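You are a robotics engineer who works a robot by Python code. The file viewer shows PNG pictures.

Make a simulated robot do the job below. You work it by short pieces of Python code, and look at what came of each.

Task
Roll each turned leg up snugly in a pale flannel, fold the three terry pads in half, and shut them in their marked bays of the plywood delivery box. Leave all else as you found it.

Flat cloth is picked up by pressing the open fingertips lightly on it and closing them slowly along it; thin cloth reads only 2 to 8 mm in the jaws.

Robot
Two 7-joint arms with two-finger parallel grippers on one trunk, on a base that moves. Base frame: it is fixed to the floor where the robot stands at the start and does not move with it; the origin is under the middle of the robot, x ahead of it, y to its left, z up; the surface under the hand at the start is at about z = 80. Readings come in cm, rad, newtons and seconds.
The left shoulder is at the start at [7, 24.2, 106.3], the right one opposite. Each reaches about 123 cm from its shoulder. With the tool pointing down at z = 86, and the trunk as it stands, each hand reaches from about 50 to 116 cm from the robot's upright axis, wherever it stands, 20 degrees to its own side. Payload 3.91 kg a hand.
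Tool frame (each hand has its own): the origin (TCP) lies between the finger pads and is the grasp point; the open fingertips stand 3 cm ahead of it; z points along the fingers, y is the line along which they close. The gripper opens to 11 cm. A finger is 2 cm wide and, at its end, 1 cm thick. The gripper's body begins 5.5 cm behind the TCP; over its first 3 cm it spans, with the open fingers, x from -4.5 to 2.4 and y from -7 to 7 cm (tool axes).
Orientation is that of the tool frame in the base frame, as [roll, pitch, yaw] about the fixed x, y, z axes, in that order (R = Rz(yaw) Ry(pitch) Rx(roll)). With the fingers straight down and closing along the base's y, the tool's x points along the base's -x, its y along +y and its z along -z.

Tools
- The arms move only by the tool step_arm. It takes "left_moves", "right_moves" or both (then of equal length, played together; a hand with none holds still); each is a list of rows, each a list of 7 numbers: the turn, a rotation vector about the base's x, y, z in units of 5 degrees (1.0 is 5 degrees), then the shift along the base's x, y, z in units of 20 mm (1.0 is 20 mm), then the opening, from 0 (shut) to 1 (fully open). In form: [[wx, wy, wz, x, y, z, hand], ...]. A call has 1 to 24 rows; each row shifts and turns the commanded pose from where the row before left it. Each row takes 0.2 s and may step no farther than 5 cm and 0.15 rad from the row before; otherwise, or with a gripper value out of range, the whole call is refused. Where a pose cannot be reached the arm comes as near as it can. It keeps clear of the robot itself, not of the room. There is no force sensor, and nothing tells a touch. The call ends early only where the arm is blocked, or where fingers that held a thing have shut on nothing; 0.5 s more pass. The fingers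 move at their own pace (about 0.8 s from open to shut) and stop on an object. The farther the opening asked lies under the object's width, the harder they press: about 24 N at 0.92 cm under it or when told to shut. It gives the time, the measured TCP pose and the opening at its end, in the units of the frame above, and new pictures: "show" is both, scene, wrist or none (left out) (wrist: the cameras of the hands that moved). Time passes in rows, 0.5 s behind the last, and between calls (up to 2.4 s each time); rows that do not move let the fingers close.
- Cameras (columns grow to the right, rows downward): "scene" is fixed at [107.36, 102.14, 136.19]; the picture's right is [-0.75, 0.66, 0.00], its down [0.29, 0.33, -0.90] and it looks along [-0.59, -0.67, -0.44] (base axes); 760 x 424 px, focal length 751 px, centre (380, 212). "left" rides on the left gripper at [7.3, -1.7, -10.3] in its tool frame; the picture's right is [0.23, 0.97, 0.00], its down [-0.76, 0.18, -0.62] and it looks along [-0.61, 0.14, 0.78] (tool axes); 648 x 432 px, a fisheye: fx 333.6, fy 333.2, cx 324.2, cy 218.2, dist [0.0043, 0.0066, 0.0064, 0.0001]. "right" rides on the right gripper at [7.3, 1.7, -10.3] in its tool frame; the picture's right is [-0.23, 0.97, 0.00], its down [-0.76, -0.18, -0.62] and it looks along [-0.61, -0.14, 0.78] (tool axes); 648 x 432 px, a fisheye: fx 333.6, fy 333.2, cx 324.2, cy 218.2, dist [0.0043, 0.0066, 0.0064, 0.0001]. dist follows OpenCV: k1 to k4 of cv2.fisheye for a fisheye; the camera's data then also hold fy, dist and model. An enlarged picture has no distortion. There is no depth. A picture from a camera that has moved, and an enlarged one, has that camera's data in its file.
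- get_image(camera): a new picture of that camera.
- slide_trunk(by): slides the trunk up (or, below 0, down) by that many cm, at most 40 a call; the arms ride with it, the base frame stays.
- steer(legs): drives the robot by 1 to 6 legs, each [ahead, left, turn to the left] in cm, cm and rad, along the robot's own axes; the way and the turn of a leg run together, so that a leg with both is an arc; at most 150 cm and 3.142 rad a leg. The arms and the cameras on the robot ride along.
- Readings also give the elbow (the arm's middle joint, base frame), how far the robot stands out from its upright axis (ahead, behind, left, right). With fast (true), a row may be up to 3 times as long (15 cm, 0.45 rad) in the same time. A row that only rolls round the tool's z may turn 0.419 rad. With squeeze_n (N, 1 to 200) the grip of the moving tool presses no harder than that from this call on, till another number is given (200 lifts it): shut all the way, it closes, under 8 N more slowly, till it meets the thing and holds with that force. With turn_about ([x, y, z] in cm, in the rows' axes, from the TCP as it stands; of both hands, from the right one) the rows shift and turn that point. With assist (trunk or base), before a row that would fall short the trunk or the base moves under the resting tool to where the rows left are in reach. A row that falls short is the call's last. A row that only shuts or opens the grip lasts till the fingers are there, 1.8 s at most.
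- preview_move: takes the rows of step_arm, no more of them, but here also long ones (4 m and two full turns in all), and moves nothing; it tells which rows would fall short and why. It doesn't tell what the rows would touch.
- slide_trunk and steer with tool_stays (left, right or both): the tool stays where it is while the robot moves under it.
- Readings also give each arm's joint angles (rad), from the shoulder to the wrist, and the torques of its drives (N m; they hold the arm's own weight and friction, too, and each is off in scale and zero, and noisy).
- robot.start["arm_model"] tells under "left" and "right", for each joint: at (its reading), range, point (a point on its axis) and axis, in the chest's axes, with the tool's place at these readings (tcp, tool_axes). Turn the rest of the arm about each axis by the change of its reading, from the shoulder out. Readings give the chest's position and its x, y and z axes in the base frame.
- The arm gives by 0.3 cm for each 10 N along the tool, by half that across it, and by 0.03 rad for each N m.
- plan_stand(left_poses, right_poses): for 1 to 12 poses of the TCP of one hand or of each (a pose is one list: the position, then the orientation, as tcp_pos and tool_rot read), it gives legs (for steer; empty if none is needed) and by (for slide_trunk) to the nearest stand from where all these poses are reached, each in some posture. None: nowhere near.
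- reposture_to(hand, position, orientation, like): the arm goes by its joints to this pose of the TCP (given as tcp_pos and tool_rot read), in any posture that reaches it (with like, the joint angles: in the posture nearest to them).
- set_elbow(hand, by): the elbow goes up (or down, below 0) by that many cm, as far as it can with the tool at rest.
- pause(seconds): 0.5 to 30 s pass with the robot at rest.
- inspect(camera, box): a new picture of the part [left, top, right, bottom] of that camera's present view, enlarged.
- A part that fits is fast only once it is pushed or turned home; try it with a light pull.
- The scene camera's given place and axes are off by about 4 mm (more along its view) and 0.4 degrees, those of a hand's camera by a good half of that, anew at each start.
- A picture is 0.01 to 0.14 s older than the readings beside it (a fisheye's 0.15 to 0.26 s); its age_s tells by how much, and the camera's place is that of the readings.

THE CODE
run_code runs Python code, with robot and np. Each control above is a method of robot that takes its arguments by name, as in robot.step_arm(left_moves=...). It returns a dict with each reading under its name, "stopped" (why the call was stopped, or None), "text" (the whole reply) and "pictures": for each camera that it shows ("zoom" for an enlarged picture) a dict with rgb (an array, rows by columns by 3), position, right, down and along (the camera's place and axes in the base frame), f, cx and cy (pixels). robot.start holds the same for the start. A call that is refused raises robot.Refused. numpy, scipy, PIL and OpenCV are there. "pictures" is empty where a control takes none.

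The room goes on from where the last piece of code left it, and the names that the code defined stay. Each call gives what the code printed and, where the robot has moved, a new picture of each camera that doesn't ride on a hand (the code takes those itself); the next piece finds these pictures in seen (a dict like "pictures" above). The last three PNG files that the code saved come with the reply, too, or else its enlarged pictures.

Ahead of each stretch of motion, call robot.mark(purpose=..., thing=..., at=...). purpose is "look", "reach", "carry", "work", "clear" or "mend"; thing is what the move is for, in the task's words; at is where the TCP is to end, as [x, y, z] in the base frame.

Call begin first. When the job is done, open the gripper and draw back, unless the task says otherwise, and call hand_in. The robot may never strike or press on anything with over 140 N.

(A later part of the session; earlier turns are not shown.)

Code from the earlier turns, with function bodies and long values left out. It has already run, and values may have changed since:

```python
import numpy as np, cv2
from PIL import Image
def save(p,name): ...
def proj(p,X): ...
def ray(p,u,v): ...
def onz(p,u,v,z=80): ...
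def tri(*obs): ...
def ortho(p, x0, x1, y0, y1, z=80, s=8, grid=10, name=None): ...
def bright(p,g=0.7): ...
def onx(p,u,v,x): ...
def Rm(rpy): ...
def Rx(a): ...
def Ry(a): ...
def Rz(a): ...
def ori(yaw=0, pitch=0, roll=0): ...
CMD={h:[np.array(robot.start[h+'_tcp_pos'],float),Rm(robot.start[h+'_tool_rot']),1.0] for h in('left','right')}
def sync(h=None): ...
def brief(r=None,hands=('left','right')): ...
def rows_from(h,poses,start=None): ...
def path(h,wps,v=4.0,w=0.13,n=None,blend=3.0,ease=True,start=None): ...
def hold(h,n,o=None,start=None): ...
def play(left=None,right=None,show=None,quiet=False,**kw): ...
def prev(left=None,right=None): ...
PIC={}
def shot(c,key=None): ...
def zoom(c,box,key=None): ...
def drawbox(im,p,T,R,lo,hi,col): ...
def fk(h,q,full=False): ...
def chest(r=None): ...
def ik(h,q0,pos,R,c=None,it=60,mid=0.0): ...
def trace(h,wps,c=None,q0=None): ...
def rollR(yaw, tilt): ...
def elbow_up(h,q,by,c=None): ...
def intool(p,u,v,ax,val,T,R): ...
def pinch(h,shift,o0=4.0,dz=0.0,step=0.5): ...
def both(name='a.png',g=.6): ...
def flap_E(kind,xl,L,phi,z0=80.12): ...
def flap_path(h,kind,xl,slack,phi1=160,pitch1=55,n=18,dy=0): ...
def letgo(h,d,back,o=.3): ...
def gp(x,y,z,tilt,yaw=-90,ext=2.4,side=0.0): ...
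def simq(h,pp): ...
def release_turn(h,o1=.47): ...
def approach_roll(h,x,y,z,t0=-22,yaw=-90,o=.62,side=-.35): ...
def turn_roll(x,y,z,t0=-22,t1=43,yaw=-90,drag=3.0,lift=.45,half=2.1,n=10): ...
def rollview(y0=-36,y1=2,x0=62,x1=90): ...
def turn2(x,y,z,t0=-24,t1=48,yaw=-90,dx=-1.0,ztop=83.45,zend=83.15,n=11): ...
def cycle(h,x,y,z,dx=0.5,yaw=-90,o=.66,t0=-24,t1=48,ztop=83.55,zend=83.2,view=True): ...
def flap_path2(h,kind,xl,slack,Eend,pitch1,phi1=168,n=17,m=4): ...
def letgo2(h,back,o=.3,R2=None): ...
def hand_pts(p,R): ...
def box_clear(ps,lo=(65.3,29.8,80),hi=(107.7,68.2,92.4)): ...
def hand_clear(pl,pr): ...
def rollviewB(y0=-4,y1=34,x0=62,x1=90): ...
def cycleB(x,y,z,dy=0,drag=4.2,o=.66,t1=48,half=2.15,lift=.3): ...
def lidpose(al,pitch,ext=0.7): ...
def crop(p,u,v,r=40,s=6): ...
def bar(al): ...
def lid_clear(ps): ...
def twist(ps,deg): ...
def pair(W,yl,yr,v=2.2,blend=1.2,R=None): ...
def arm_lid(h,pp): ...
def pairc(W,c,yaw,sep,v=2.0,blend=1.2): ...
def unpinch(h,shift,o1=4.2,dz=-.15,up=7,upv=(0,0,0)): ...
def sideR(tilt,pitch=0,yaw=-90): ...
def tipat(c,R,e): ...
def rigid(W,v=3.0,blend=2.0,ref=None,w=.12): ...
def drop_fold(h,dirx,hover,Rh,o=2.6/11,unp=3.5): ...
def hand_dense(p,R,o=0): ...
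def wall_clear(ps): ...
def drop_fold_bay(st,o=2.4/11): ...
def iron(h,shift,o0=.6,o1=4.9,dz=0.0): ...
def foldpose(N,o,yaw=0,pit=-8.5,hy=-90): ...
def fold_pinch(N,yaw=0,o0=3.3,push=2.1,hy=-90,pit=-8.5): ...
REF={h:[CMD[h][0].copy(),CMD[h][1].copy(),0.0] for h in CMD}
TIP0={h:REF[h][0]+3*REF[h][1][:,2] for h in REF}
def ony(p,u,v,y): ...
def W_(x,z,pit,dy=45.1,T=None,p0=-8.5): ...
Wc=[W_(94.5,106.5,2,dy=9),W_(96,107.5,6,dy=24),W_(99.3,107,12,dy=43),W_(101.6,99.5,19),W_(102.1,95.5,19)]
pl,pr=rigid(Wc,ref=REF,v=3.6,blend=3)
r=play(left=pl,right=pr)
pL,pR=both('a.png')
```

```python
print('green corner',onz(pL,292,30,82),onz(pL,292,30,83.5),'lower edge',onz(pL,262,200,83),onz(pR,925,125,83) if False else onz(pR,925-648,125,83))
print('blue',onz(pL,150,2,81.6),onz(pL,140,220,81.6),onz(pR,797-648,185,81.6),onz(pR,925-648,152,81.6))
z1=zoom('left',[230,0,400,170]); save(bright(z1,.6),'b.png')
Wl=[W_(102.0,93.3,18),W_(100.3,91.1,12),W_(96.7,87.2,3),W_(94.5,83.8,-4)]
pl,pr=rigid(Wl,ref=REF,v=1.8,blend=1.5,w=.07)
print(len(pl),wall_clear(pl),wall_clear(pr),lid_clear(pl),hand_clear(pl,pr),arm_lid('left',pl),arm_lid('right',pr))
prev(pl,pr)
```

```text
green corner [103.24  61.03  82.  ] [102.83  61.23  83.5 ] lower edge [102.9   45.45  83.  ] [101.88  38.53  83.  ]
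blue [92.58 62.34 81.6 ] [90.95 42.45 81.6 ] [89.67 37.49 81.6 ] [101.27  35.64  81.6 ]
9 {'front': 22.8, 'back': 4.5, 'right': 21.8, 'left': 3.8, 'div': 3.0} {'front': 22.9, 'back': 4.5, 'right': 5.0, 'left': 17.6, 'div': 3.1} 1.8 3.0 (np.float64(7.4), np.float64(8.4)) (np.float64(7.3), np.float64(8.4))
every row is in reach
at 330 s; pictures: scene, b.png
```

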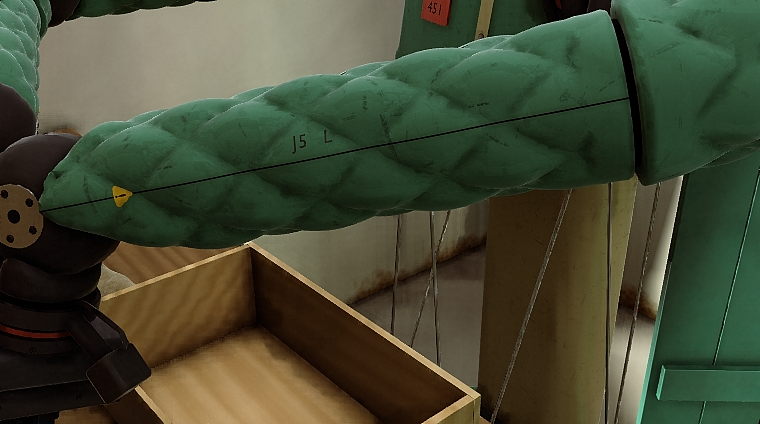

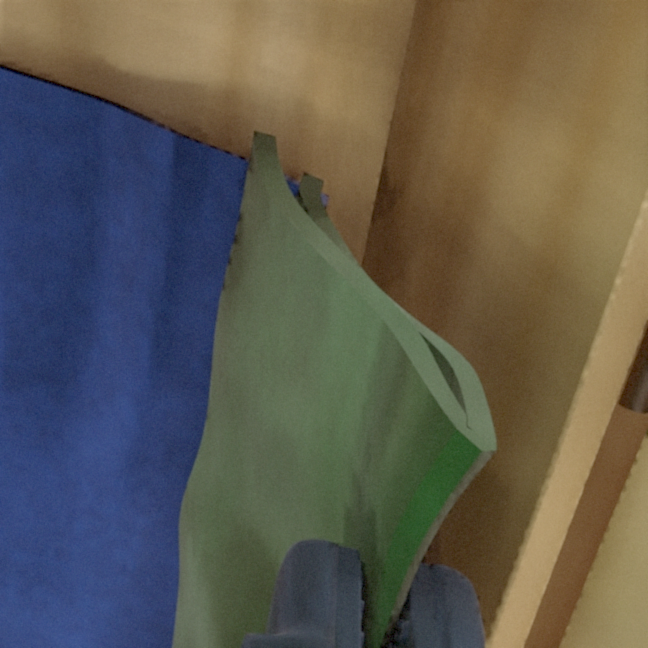

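```python
Wl=[W_(103.2,94.2,24),W_(101.0,91.6,16),W_(97.2,87.3,5),W_(94.9,83.8,-4)]
pl,pr=rigid(Wl,ref=REF,v=1.8,blend=1.0,w=.09)
print(len(pl),wall_clear(pl),wall_clear(pr),lid_clear(pl),lid_clear(pr))
assert lid_clear(pl)>1.3 and lid_clear(pr)>1.3
robot.mark(purpose='carry',thing='folded green terry pad',at=[float(v) for v in np.round(pr[-1][0],1)])
r=play(left=pl,right=pr)
pL,pR=both('a.png')
```

```text
9 {'front': 23.2, 'back': 4.0, 'right': 21.8, 'left': 3.8, 'div': 3.2} {'front': 23.3, 'back': 3.9, 'right': 5.0, 'left': 17.6, 'div': 3.2} 1.3 1.2
Traceback (most recent call last):
  File "code110", line 4, in <module>
    assert lid_clear(pl)>1.3 and lid_clear(pr)>1.3
           ^^^^^^^^^^^^^^^^^^^^^^^^^^^^^^^^^^^^^^^
AssertionError
at 330 s; pictures: none, as the robot has not moved
```

```python
Wl=[W_(102.8,94.2,23),W_(100.8,91.6,16),W_(97.1,87.3,5),W_(94.8,83.8,-4)]
pl,pr=rigid(Wl,ref=REF,v=1.8,blend=1.0,w=.09)
print(len(pl),wall_clear(pl),wall_clear(pr),lid_clear(pl),lid_clear(pr))
assert lid_clear(pl)>1.3 and lid_clear(pr)>1.3
robot.mark(purpose='carry',thing='folded green terry pad',at=[float(v) for v in np.round(pr[-1][0],1)])
r=play(left=pl,right=pr)
pL,pR=both('a.png')
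```

```text
9 {'front': 23.1, 'back': 4.3, 'right': 21.8, 'left': 3.8, 'div': 3.1} {'front': 23.2, 'back': 4.2, 'right': 5.0, 'left': 17.6, 'div': 3.2} 1.5 1.4
left pos [94.87 57.22 86.77] err [-0.09 -0.08 -0.02] rerr [-0.2 -0.2 -0.2] open 0.5 q [ 1.68  0.79 -2.    1.64  1.67 -1.25 -0.77] elb [60.4, 88.8, 124.1]
right pos [95.03 40.46 86.85] err [-0.03 -0.04  0.06] rerr [-0.  -0.1 -0.1] open 0.65 q [ 1.41  0.22 -1.62  1.4  -1.66  1.48 -0.4 ] elb [72.8, -4.3, 112.6]
t 332.5 stopped None chest [14.32, 28.89, 121.07] base [12.58, 28.88, -0.003]
at 333 s; pictures: scene, a.png
```

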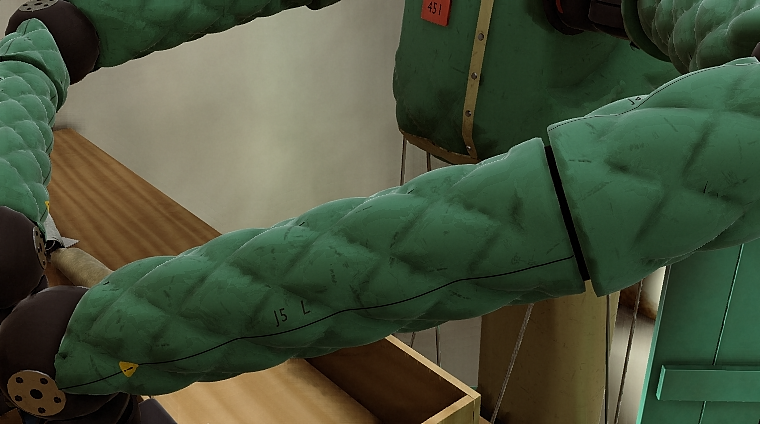

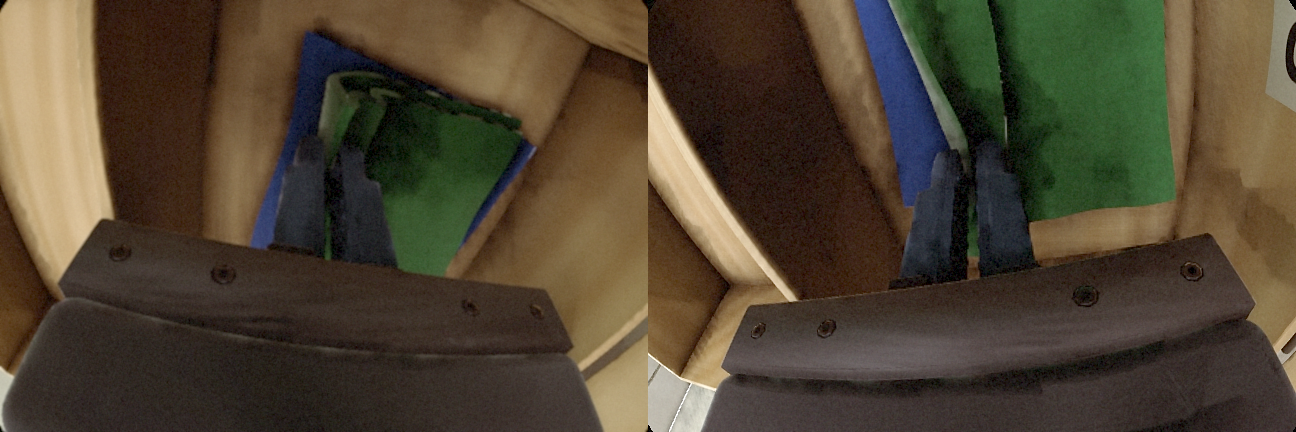

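```python
z1=zoom('left',[290,40,450,200]); z2=zoom('right',[220,0,460,240])
save(bright(z1,.5),'a.png'); save(bright(z2,.5),'b.png')
print('free edge',onz(pL,520,135,82.3),onz(pL,450,265,82.3),onz(pR,1175-648,200,82.3),onz(pR,1163-648,5,82.3))
print('bulge',onz(pL,327,80,83.0),onz(pR,890-648,3,83),onz(pR,940-648,130,83))
```

```text
free edge [104.08  60.98  82.3 ] [104.4   51.47  82.3 ] [105.82  35.42  82.3 ] [104.57  46.26  82.3 ]
bulge [94.   60.84 83.  ] [93.25 48.22 83.  ] [93.68 42.08 83.  ]
at 333 s; pictures: a.png, b.png
```

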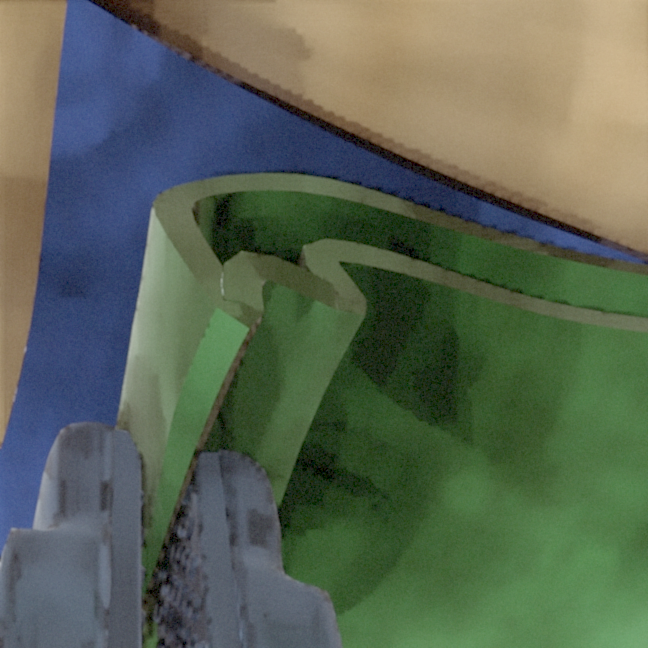

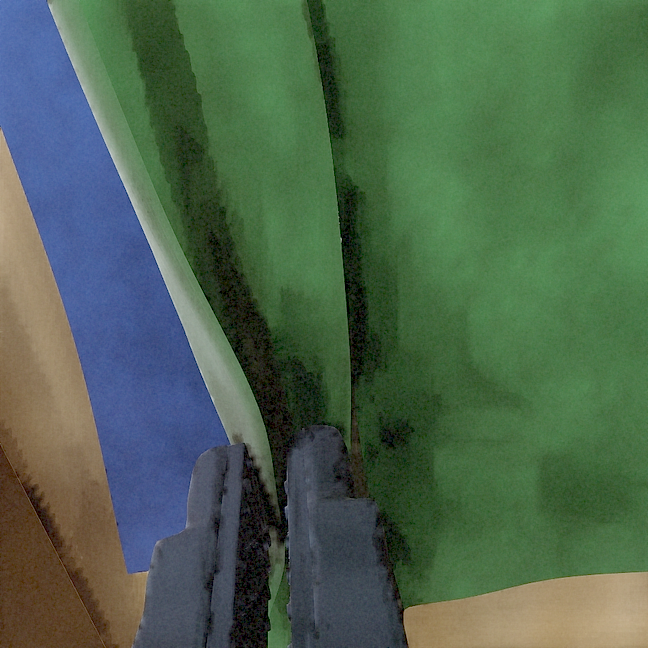

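```python
Wl=[W_(93.3,84.0,-3),W_(91.9,83.5,-3)]
pl,pr=rigid(Wl,ref=REF,v=1.0,blend=.7,w=.09)
print(len(pl),wall_clear(pl),wall_clear(pr))
robot.mark(purpose='carry',thing='folded green terry pad',at=[float(v) for v in np.round(pr[-1][0],1)])
r=play(left=pl,right=pr)
pL,pR=both('a.png')
z1=zoom('left',[290,40,450,200]); save(bright(z1,.5),'b.png')
print('free edge',onz(pL,520,135,82.3))
```

```text
5 {'front': 20.0, 'back': 5.7, 'right': 21.8, 'left': 3.6, 'div': 2.4} {'front': 20.1, 'back': 5.6, 'right': 5.0, 'left': 17.6, 'div': 2.4}
left pos [91.87 57.21 86.45] err [-0.14 -0.09 -0.05] rerr [-0.2  0.  -0.3] open 0.5 q [ 1.68  0.83 -2.    1.73  1.63 -1.24 -0.71] elb [58.9, 90.5, 123.9]
right pos [92.   40.48 86.53] err [-0.11 -0.02  0.03] rerr [-0.   0.2  0. ] open 0.65 q [ 1.41  0.25 -1.62  1.48 -1.68  1.48 -0.33] elb [72.5, -5.6, 112.3]
t 334.6 stopped None chest [14.31, 28.9, 121.07] base [12.58, 28.88, -0.003]
free edge [100.99  61.08  82.3 ]
at 335 s; pictures: scene, a.png, b.png
```

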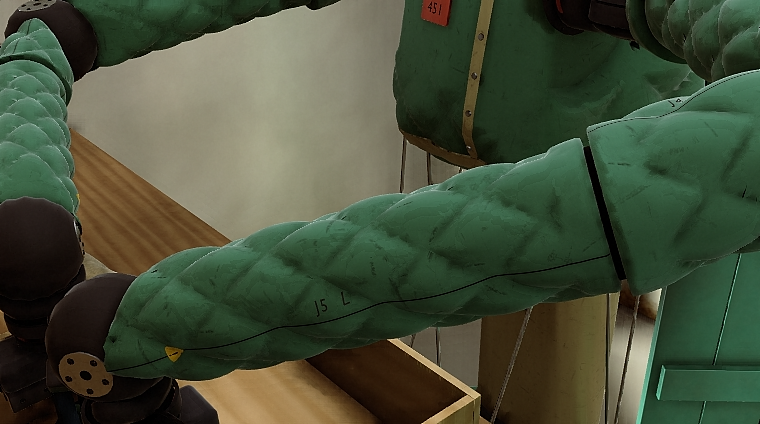

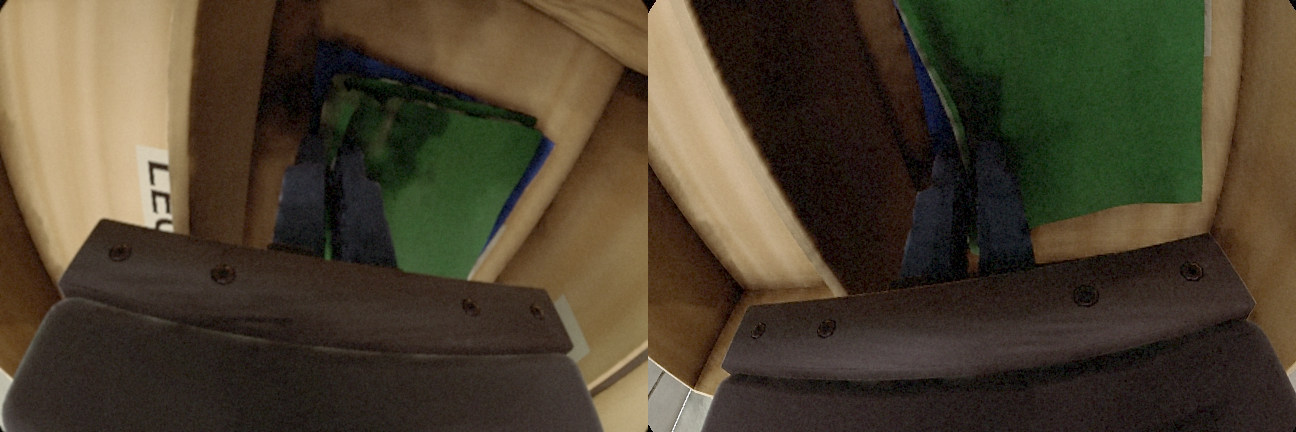

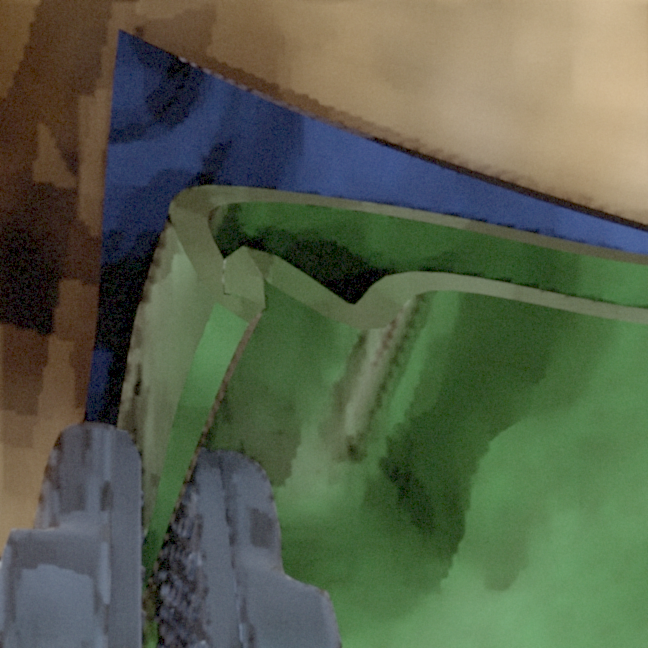

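```python
def drop_near(st):
    p,R,_=st; tip=p+3*R[:,2]; ps=[]
    for dx,dz,pit,g in [(-.1,-.2,0,1.5/11),(-.5,-.2,-1,1.8/11),(-1.0,-.1,-3,1.8/11),(-1.4,.3,-5,1.8/11),(-1.5,1.6,-6,1.8/11),(-1.3,3.8,-6,1.8/11)]:
        Q=Ry(-pit)@R; ps.append((tip+[dx,0,dz]-3*Q[:,2],Q,g))
    return ps
out={}
for h in('left','right'):
    ps=drop_near(CMD[h]); e=ps[-1]
    ps+=path(h,[(e[0]+[1.5,0,6],Ry(-4)@e[1],.22),(e[0]+[4,-1,13],Ry(-9)@e[1],.27)],start=e,n=5,blend=2)
    out[h]=ps
pl,pr=out['left'],out['right']
print(wall_clear(pl),wall_clear(pr),lid_clear(pl),hand_clear(pl,pr))
assert wall_clear(pl)['div']>=.4
robot.mark(purpose='clear',thing='folded green terry pad',at=[float(v) for v in np.round(pr[-1][0],1)])
r=play(left=pl,right=pr)
pL,pR=both('a.png')
a=ortho(pL,84,110,28,70,z=82.3,s=16,grid=5); b=ortho(pR,84,110,28,70,z=82.3,s=16,grid=5)
Image.fromarray(np.vstack([bright({'rgb':a},.6)['rgb'],bright({'rgb':b},.6)['rgb']])).save('b.png')
```

```text
{'front': 19.4, 'back': 8.4, 'right': 21.8, 'left': 3.2, 'div': 0.4} {'front': 19.5, 'back': 8.3, 'right': 5.0, 'left': 17.5, 'div': 0.5} 7.8 3.0
left pos [ 94.88  56.24 103.27] err [-0.14 -0.06  0.01] rerr [-0.3 -0.1 -0.1] open 3.0 q [ 1.86  0.83 -1.94  1.72  1.74 -1.39 -0.73] elb [57.9, 90.3, 131.2]
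right pos [ 95.09  39.46 103.33] err [-0.03 -0.04  0.07] rerr [0.1 0.3 0. ] open 2.86 q [ 1.57  0.26 -1.53  1.48 -1.58  1.61 -0.35] elb [73.1, -6.4, 121.2]
t 337.3 stopped None chest [14.31, 28.87, 121.11] base [12.58, 28.88, -0.003]
at 337 s; pictures: scene, a.png, b.png
```

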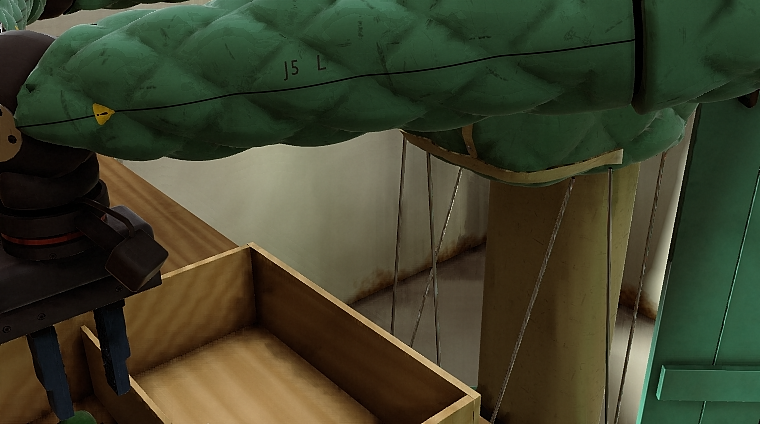

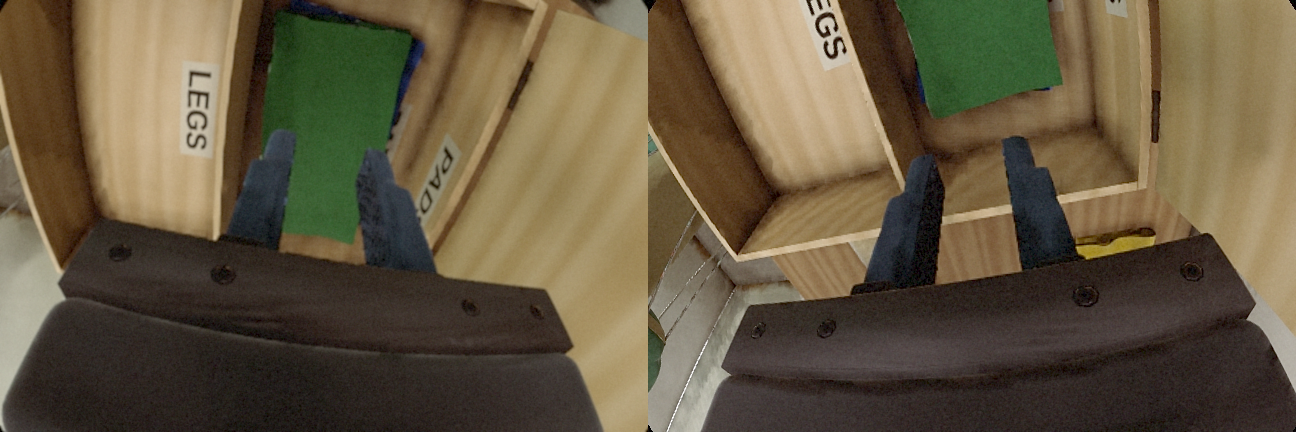

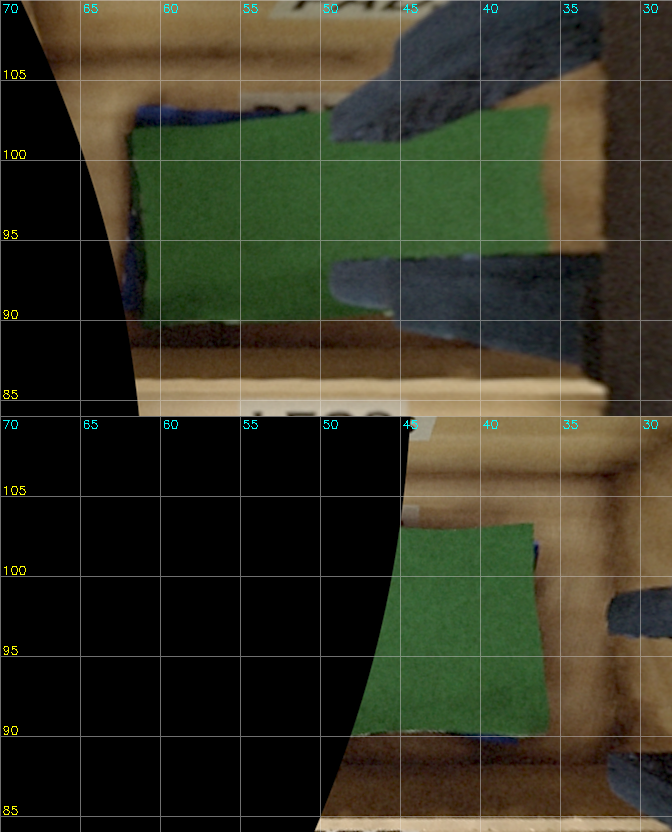

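```python
z1=zoom('left',[255,0,435,130]); z2=zoom('right',[240,0,440,140])
save(bright(z1,.5),'a.png'); save(bright(z2,.5),'b.png')
print(PIC.keys())
```

```text
dict_keys(['r1', 'legA', 'yel', 'legB', 'grip', 'r2', 'l2', 'yel2', 'r3', 'z3', 'l3', 'r4', 'l4', 'zB', 'l5', 'l6', 'r6', 'L', 'R', 'L7', 'R7', 'boxR', 'boxL', 'boxS', 'Ly', 'Ry', 'Rg'])
at 337 s; pictures: a.png, b.png
```

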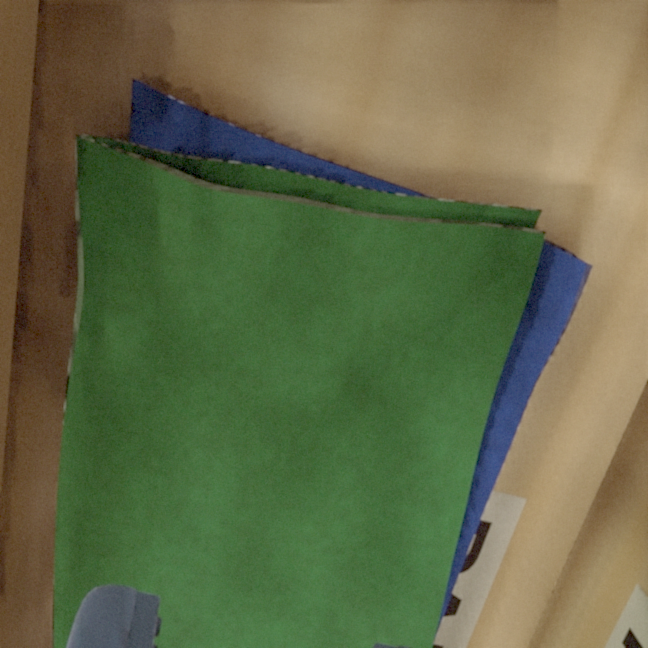

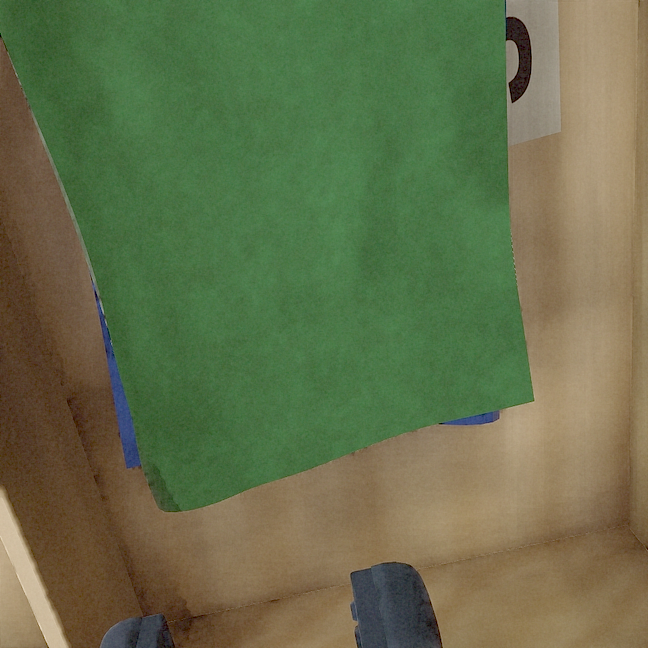

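```python
Rh=Rz(-2)@sideR(0,2)
WL=[((96,42,103.3),sideR(0,3),.4),((99,19,100.5),sideR(0,3),.7),((109.3,10.4,92.5),Rh,.95)]
WR=[((96,25.2,103.3),sideR(0,3),.4),((98.7,2.2,100.5),sideR(0,3),.7),((108.7,-6.4,92.5),Rh,.95)]
pl=path('left',WL,v=4.2,blend=4); pr=path('right',WR,n=len(pl),v=4.2,blend=4)
print(len(pl),box_clear(pl),box_clear(pr),lid_clear(pl),lid_clear(pr),hand_clear(pl,pr),arm_lid('left',pl),arm_lid('right',pr))
r=prev(pl,pr); simq('left',pl); simq('right',pr)
```

```text
14 6.2 7.7 5.3 7.3 2.9 (np.float64(8.1), np.float64(17.6)) (np.float64(9.7), np.float64(24.2))
every row is in reach
left q [ 1.59 -0.06 -1.87  0.84  1.76 -1.34 -0.73] elbow [ 74.  46. 121.] min [ 60.  46. 121.] max [ 75.  89. 132.] wrist [109.  10. 112.] e 0.00
right q [ 1.46  0.72 -1.57  1.25 -1.65  1.45 -1.  ] elbow [ 63. -29. 116.] min [ 61. -31. 116.] max [ 73.  -8. 121.] wrist [108.  -6. 112.] e 0.00
at 337 s; pictures: scene
```

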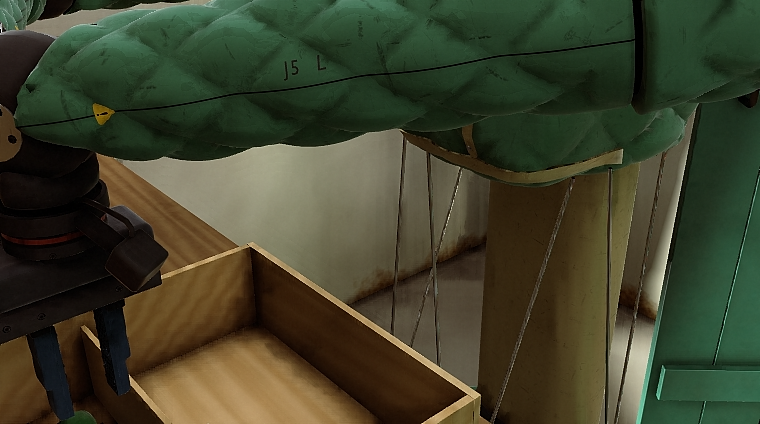

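```python
robot.mark(purpose='reach',thing='folded yellow terry pad',at=[108.7,-6.4,92.5])
r=play(left=pl,right=pr)
pL,pR=both('a.png'); PIC['Ly2']=pL; PIC['Ry2']=pR
a=ortho(pL,97,124,-16,20,z=80.7,s=20,grid=5); b=ortho(pR,97,124,-16,20,z=80.7,s=20,grid=5)
Image.fromarray(np.hstack([bright({'rgb':a},.7)['rgb'],bright({'rgb':b},.7)['rgb']])).save('b.png')
```

```text
left pos [109.12  10.18  92.54] err [-0.18 -0.22  0.04] rerr [-0.4 -0.1 -0.2] open 10.5 q [ 1.61 -0.04 -1.86  0.89  1.76 -1.33 -0.7 ] elb [73.9, 47.1, 122.1]
right pos [108.67  -6.48  92.51] err [-0.03 -0.08  0.01] rerr [ 0.2 -0.2  0.1] open 10.44 q [ 1.47  0.73 -1.56  1.29 -1.65  1.45 -0.98] elb [62.3, -29.2, 116.9]
t 341.2 stopped None chest [14.47, 28.13, 120.93] base [12.58, 28.87, -0.003]
at 341 s; pictures: scene, a.png, b.png
```

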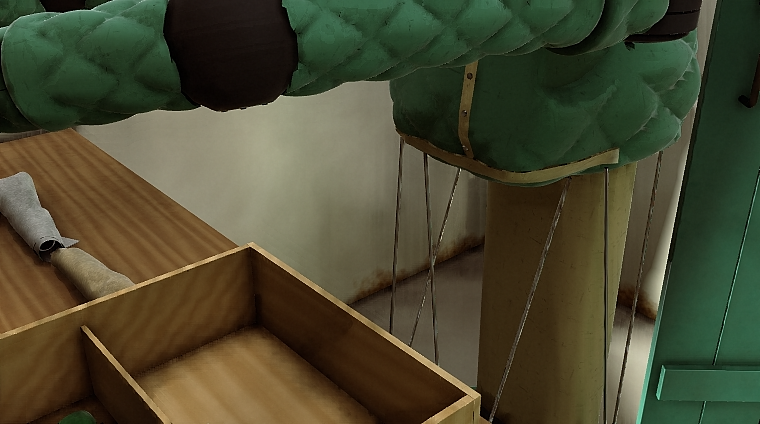

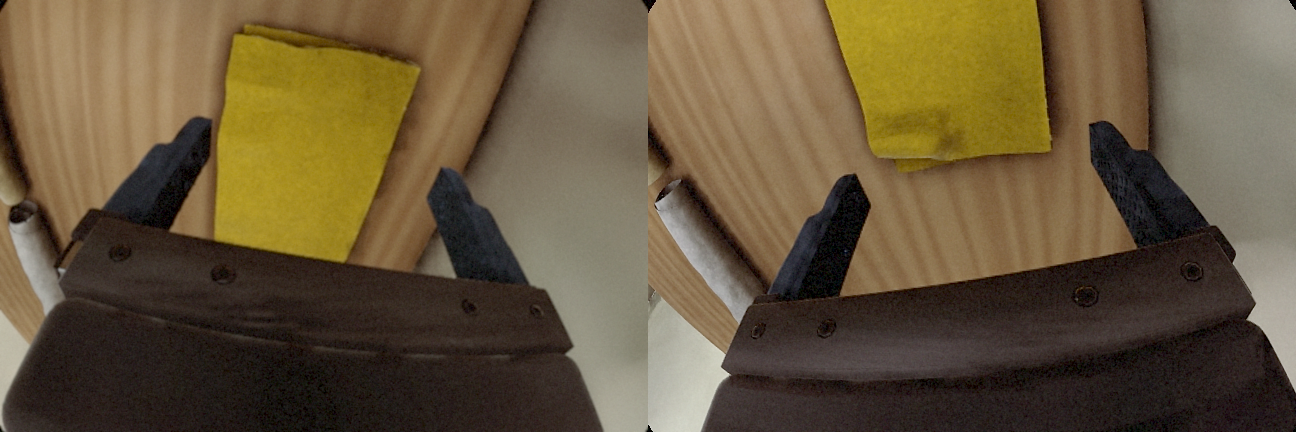

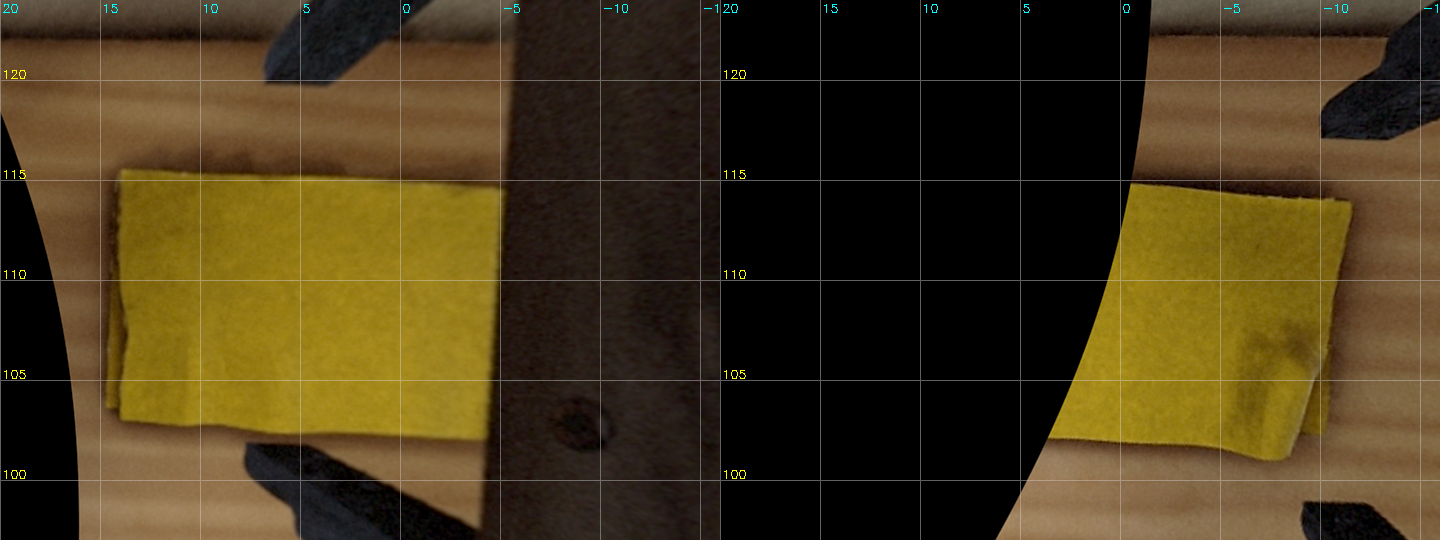

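```python
z2=zoom('right',[200,80,330,200]); save(bright(z2,.7),'a.png')
z1=zoom('left',[220,10,430,130]); save(bright(z1,.7),'b.png')
```

```text
at 341 s; pictures: a.png, b.png
```

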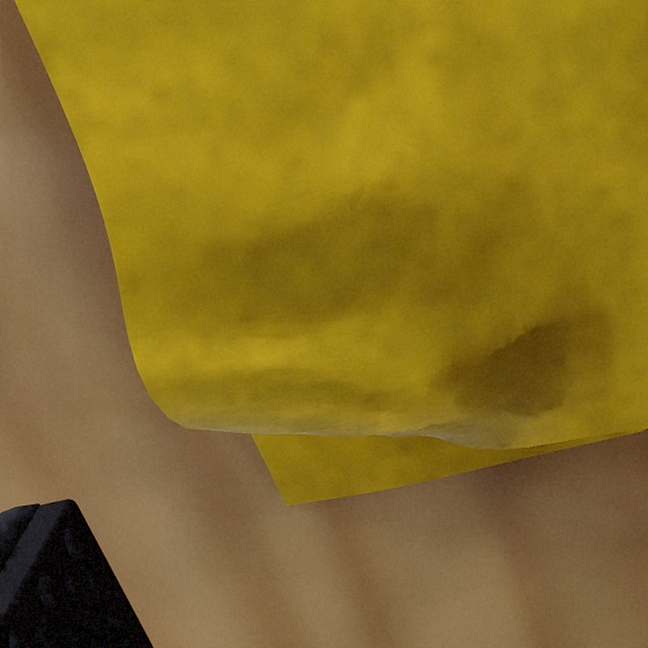

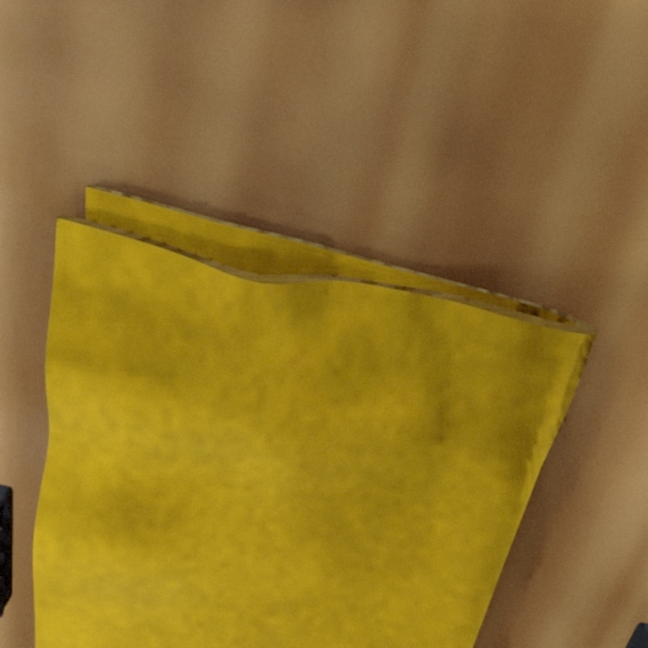

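```python
YAW=-3.5; O=10.4
n_=Rz(YAW)@np.array([1.,0,0])
FL=np.array([116.05,10.3,0]); FR=np.array([115.1,-5.6,0])
def dragpose(F,z,o=O,pit=-1.5,yaw=YAW):
    n=Rz(yaw)@np.array([1.,0,0]); N=F-n*o*np.cos(np.radians(pit)); N=np.array([N[0],N[1],z])
    p,R=foldpose(N,o,yaw,pit); return (p,R,o/11)
out={}
for h,F in(('left',FL),('right',FR)):
    ps=path(h,[dragpose(F,82.6),dragpose(F,80.62)],v=2.4,blend=1.0,n=6)
    ps+=[dragpose(F-n_*d,80.62) for d in(0,.6,1.6,2.6)]
    out[h]=ps
pl,pr=out['left'],out['right']
print(hand_clear(pl,pr),arm_lid('left',pl),max(hand_dense(*q)[:,0].max() for q in pl))
r=prev(pl,pr); simq('left',pl[:6])
```

```text
2.1 (np.float64(7.4), np.float64(10.4)) 117.82982672905992
every row is in reach
left q [ 1.47 -0.14 -1.87  0.62  1.77 -1.34 -0.89] elbow [ 73.  41. 114.] min [ 73.  41. 114.] max [ 75.  45. 121.] wrist [111.  11. 102.] e 0.00
at 341 s; pictures: scene
```

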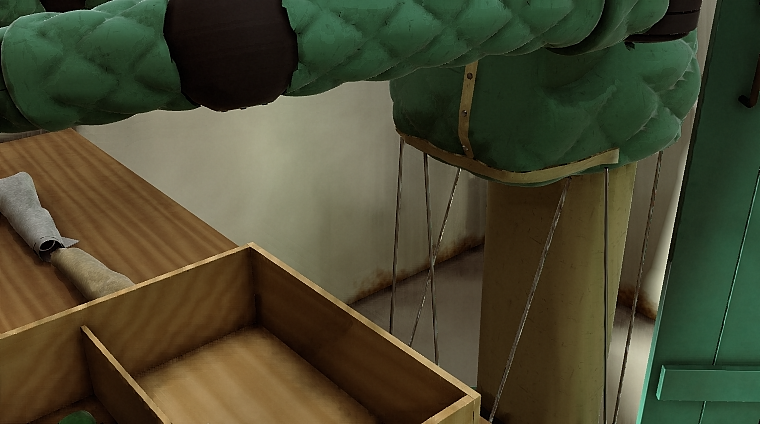

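```python
robot.mark(purpose='work',thing='folded yellow terry pad',at=[float(v) for v in np.round(pr[-1][0],1)])
r=play(left=pl,right=pr)
pL,pR=both('a.png')
a=ortho(pL,92,119,-16,20,z=80.7,s=20,grid=5); b=ortho(pR,92,119,-16,20,z=80.7,s=20,grid=5)
Image.fromarray(np.hstack([bright({'rgb':a},.7)['rgb'],bright({'rgb':b},.7)['rgb']])).save('b.png')
```

```text
left pos [108.2   10.44  83.57] err [-0.14 -0.33  0.09] rerr [-0.2 -0.1 -0.1] open 10.46 q [ 1.5  -0.07 -1.88  0.81  1.74 -1.31 -0.77] elb [73.5, 45.4, 116.3]
right pos [107.37  -5.24  83.62] err [-0.02 -0.11  0.14] rerr [0.1 0.1 0. ] open 10.42 q [ 1.38  0.7  -1.58  1.24 -1.66  1.41 -0.96] elb [63.0, -27.6, 112.8]
t 343.6 stopped None chest [14.38, 28.14, 121.08] base [12.58, 28.88, -0.003]
at 344 s; pictures: scene, a.png, b.png
```

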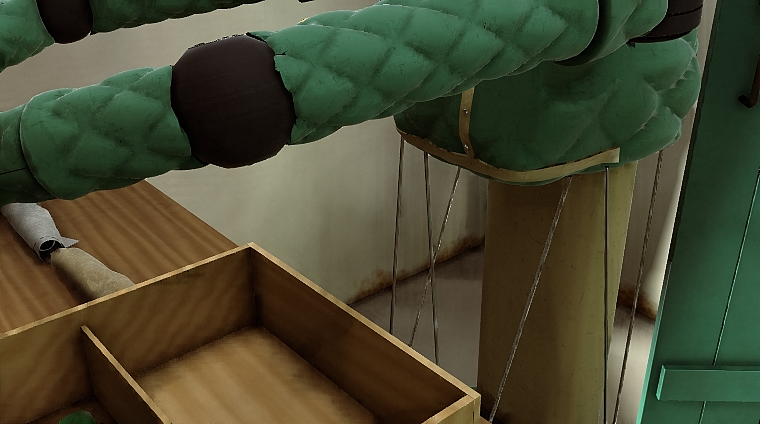

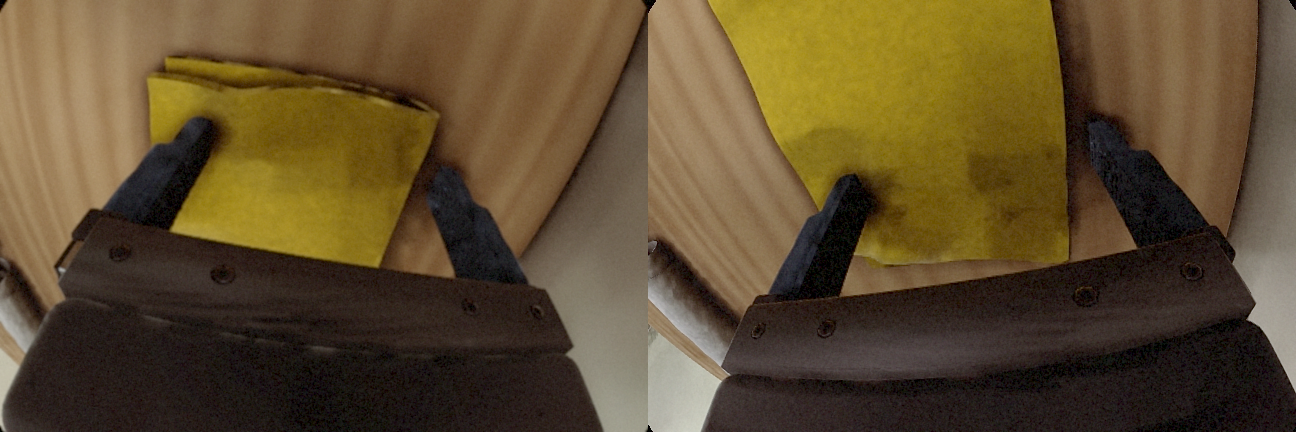

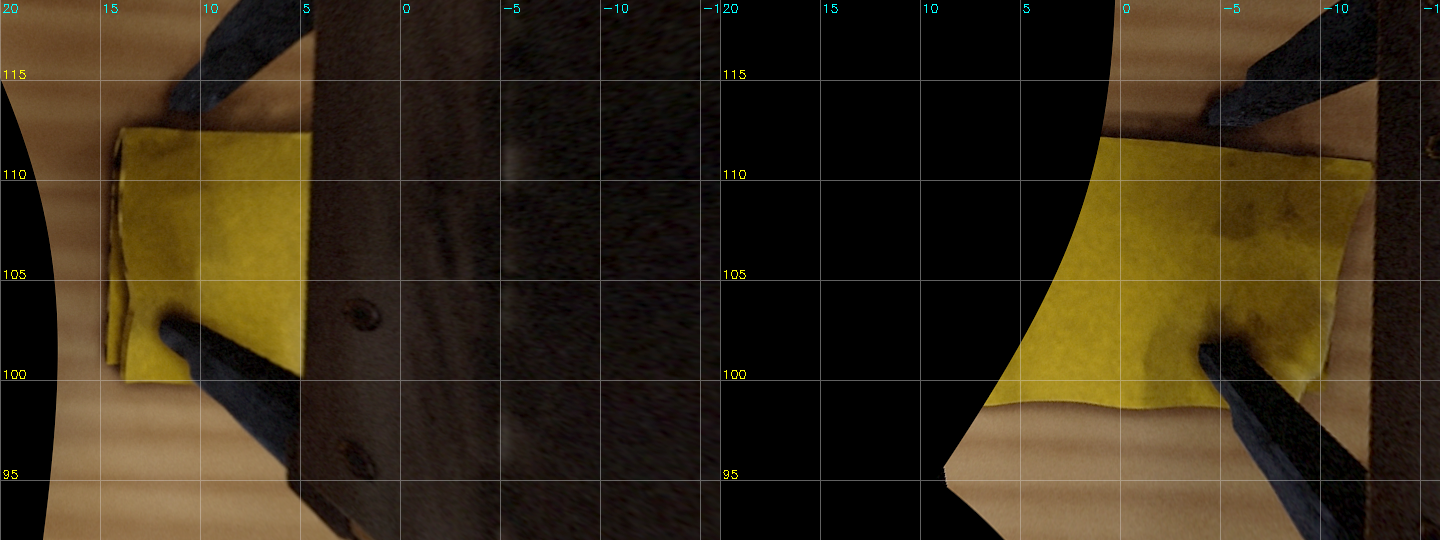

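```python
def farpose(F,zf,o,pit,yaw=YAW):
    u=Rz(yaw)@Ry(-pit)@np.array([1.,0,0]); Fp=np.array([F[0],F[1],zf])
    p,R=foldpose(Fp-u*o,o,yaw,pit); return (p,R,o/11)
out={}; NY={}
for h,F,dy in(('left',FL,-.3),('right',FR,-.7)):
    ps=[dragpose(F-n_*d,80.62) for d in(3.3,4.6,5.9,6.8,7.1)]
    F2=F-n_*7.1
    ps+=[farpose(F2,80.7,O,-5.5),farpose(F2+[0,dy*.3,0],81.1,8.4,-8.5),farpose(F2+[0,dy*.6,0],81.2,6.2,-8.5),farpose(F2+[0,dy,0],81.3,4.2,-8.5),farpose(F2+[0,dy,0],81.3,3.3,-8.5),farpose(F2+[-.3,dy,0],80.9,3.3,-8.5)]
    N=F2+[0,dy,0]-n_*(3.26+.6); N[2]=80.66; NY[h]=N
    ps+=[(*foldpose(N,3.3,YAW),.3)]
    out[h]=ps
pl,pr=out['left'],out['right']; print(NY)
print(hand_clear(pl,pr),arm_lid('left',pl),max(hand_dense(*q)[:,0].max() for q in pl))
robot.mark(purpose='work',thing='folded yellow terry pad',at=[float(v) for v in np.round(pr[4][0],1)])
r=play(left=pl,right=pr)
pL,pR=both('a.png')
```

```text
{'left': array([105.11044261,  10.66909199,  80.66      ]), 'right': array([104.16044261,  -5.63090801,  80.66      ])}
2.1 (np.float64(7.7), np.float64(10.1)) 116.03480948807115
left pos [107.04  10.3   83.47] err [-0.14 -0.24  0.09] rerr [-0.  -0.1 -0.1] open 3.32 q [ 1.49 -0.1  -1.87  0.74  1.83 -1.41 -0.82] elb [73.2, 43.8, 115.6]
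right pos [106.18  -5.9   83.5 ] err [-0.05 -0.14  0.12] rerr [ 0.1 -0.3  0. ] open 3.32 q [ 1.39  0.69 -1.59  1.2  -1.58  1.5  -0.99] elb [63.3, -27.1, 112.9]
t 346.5 stopped None chest [14.44, 28.1, 121.09] base [12.58, 28.88, -0.003]
at 347 s; pictures: scene, a.png
```

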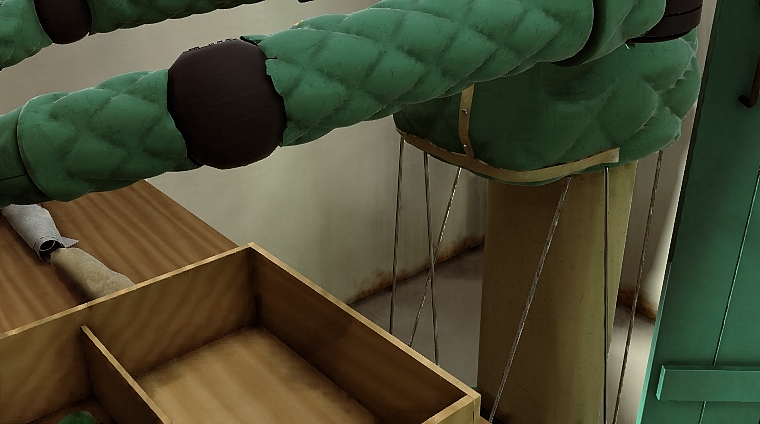

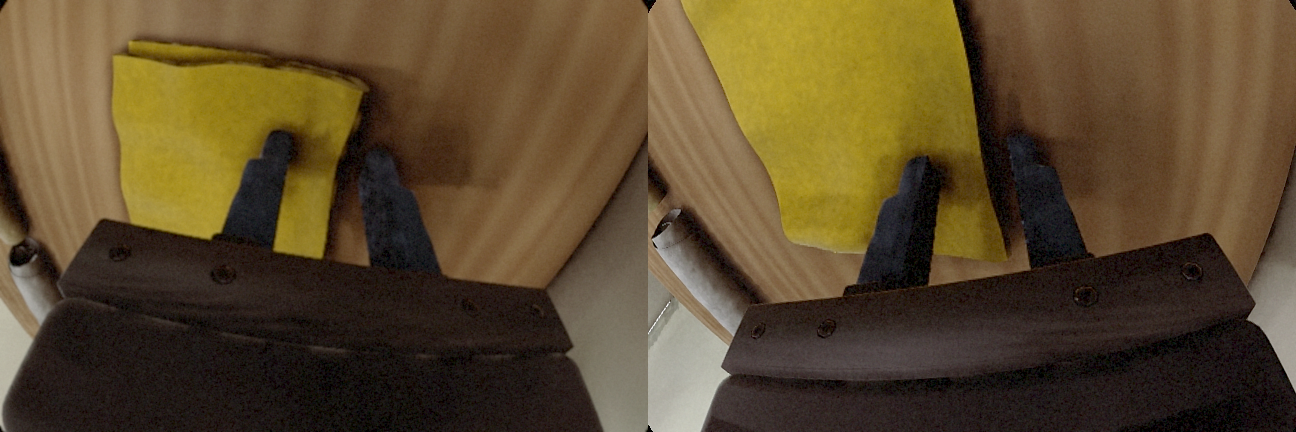

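```python
pl=fold_pinch(NY['left'],yaw=YAW,push=1.8); pr=fold_pinch(NY['right'],yaw=YAW,push=1.8)
robot.mark(purpose='reach',thing='folded yellow terry pad',at=[float(v) for v in np.round(pr[-1][0],1)])
r=play(left=pl,right=pr)
pL,pR=both('a.png')
```

```text
left pos [107.54  10.25  83.6 ] err [-0.13 -0.26  0.02] rerr [-0.3  0.2 -0.1] open 0.78 q [ 1.48 -0.11 -1.86  0.7   1.83 -1.42 -0.85] elb [73.0, 43.1, 115.3]
right pos [106.68  -5.89  83.66] err [-0.04 -0.1   0.08] rerr [0.2 0.2 0. ] open 0.86 q [ 1.39  0.67 -1.59  1.18 -1.58  1.51 -1.01] elb [63.7, -26.49, 112.9]
t 349.3 stopped None chest [14.38, 28.13, 121.08] base [12.58, 28.88, -0.003]
at 349 s; pictures: scene, a.png
```

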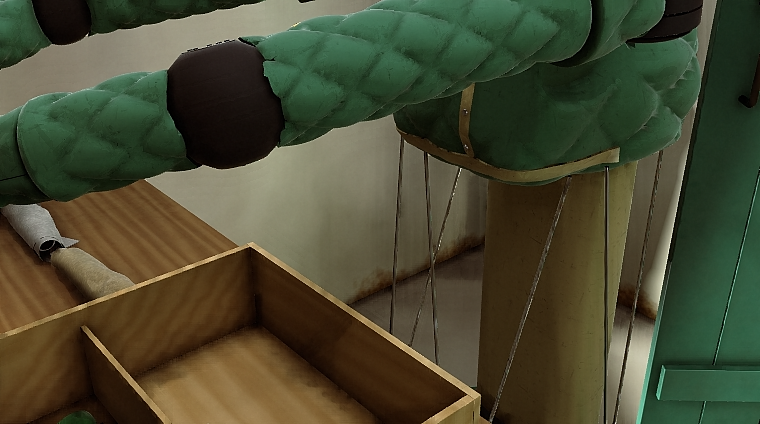

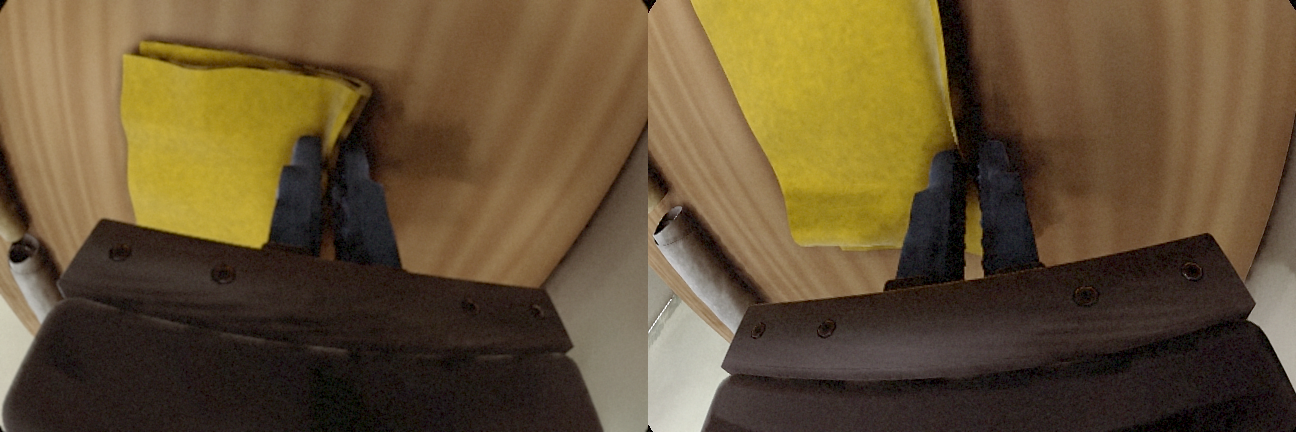

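```python
tp={h:CMD[h][0]+3*CMD[h][1][:,2] for h in CMD}; c=(tp['left']+tp['right'])/2; d=np.linalg.norm(tp['left']-tp['right']); print(c,d)
R0=sideR(0,-8.5)
TIP0={'left':c+[0,d/2,0],'right':c-[0,d/2,0]}
REF={h:[TIP0[h]-3*R0[:,2],R0,0.0] for h in TIP0}
pl,pr=rigid([(-1.2,0,4,2),(-5.5,0.5,11.5,6),(-7.5,1.5,17.5,8.5)],ref=REF,v=3.0)
print(len(pl),box_clear(pl),hand_clear(pl,pr),arm_lid('left',pl))
robot.mark(purpose='carry',thing='folded yellow terry pad',at=[float(v) for v in np.round(pr[-1][0],1)])
r=play(left=pl,right=pr)
pL,pR=both('a.png')
z1=zoom('left',[270,10,410,160]); save(bright(z1,.6),'b.png')
```

```text
[106.75291587   2.38958178  80.61196194] 16.32766057951965
8 10.2 2.5 (np.float64(7.8), np.float64(11.4))
left pos [ 99.04  11.92 101.14] err [-0.21 -0.13  0.03] rerr [-0.1 -0.1 -0.1] open 0.63 q [ 1.74  0.12 -1.84  1.29  1.8  -1.38 -0.44] elb [73.5, 55.4, 129.5]
right pos [ 99.12  -4.33 101.23] err [-0.13 -0.06  0.12] rerr [ 0.4 -0.1  0.1] open 0.65 q [ 1.56  0.86 -1.55  1.59 -1.58  1.57 -0.85] elb [57.9, -34.4, 120.7]
t 352.0 stopped None chest [14.35, 28.16, 121.02] base [12.58, 28.88, -0.003]
at 353 s; pictures: scene, a.png, b.png
```

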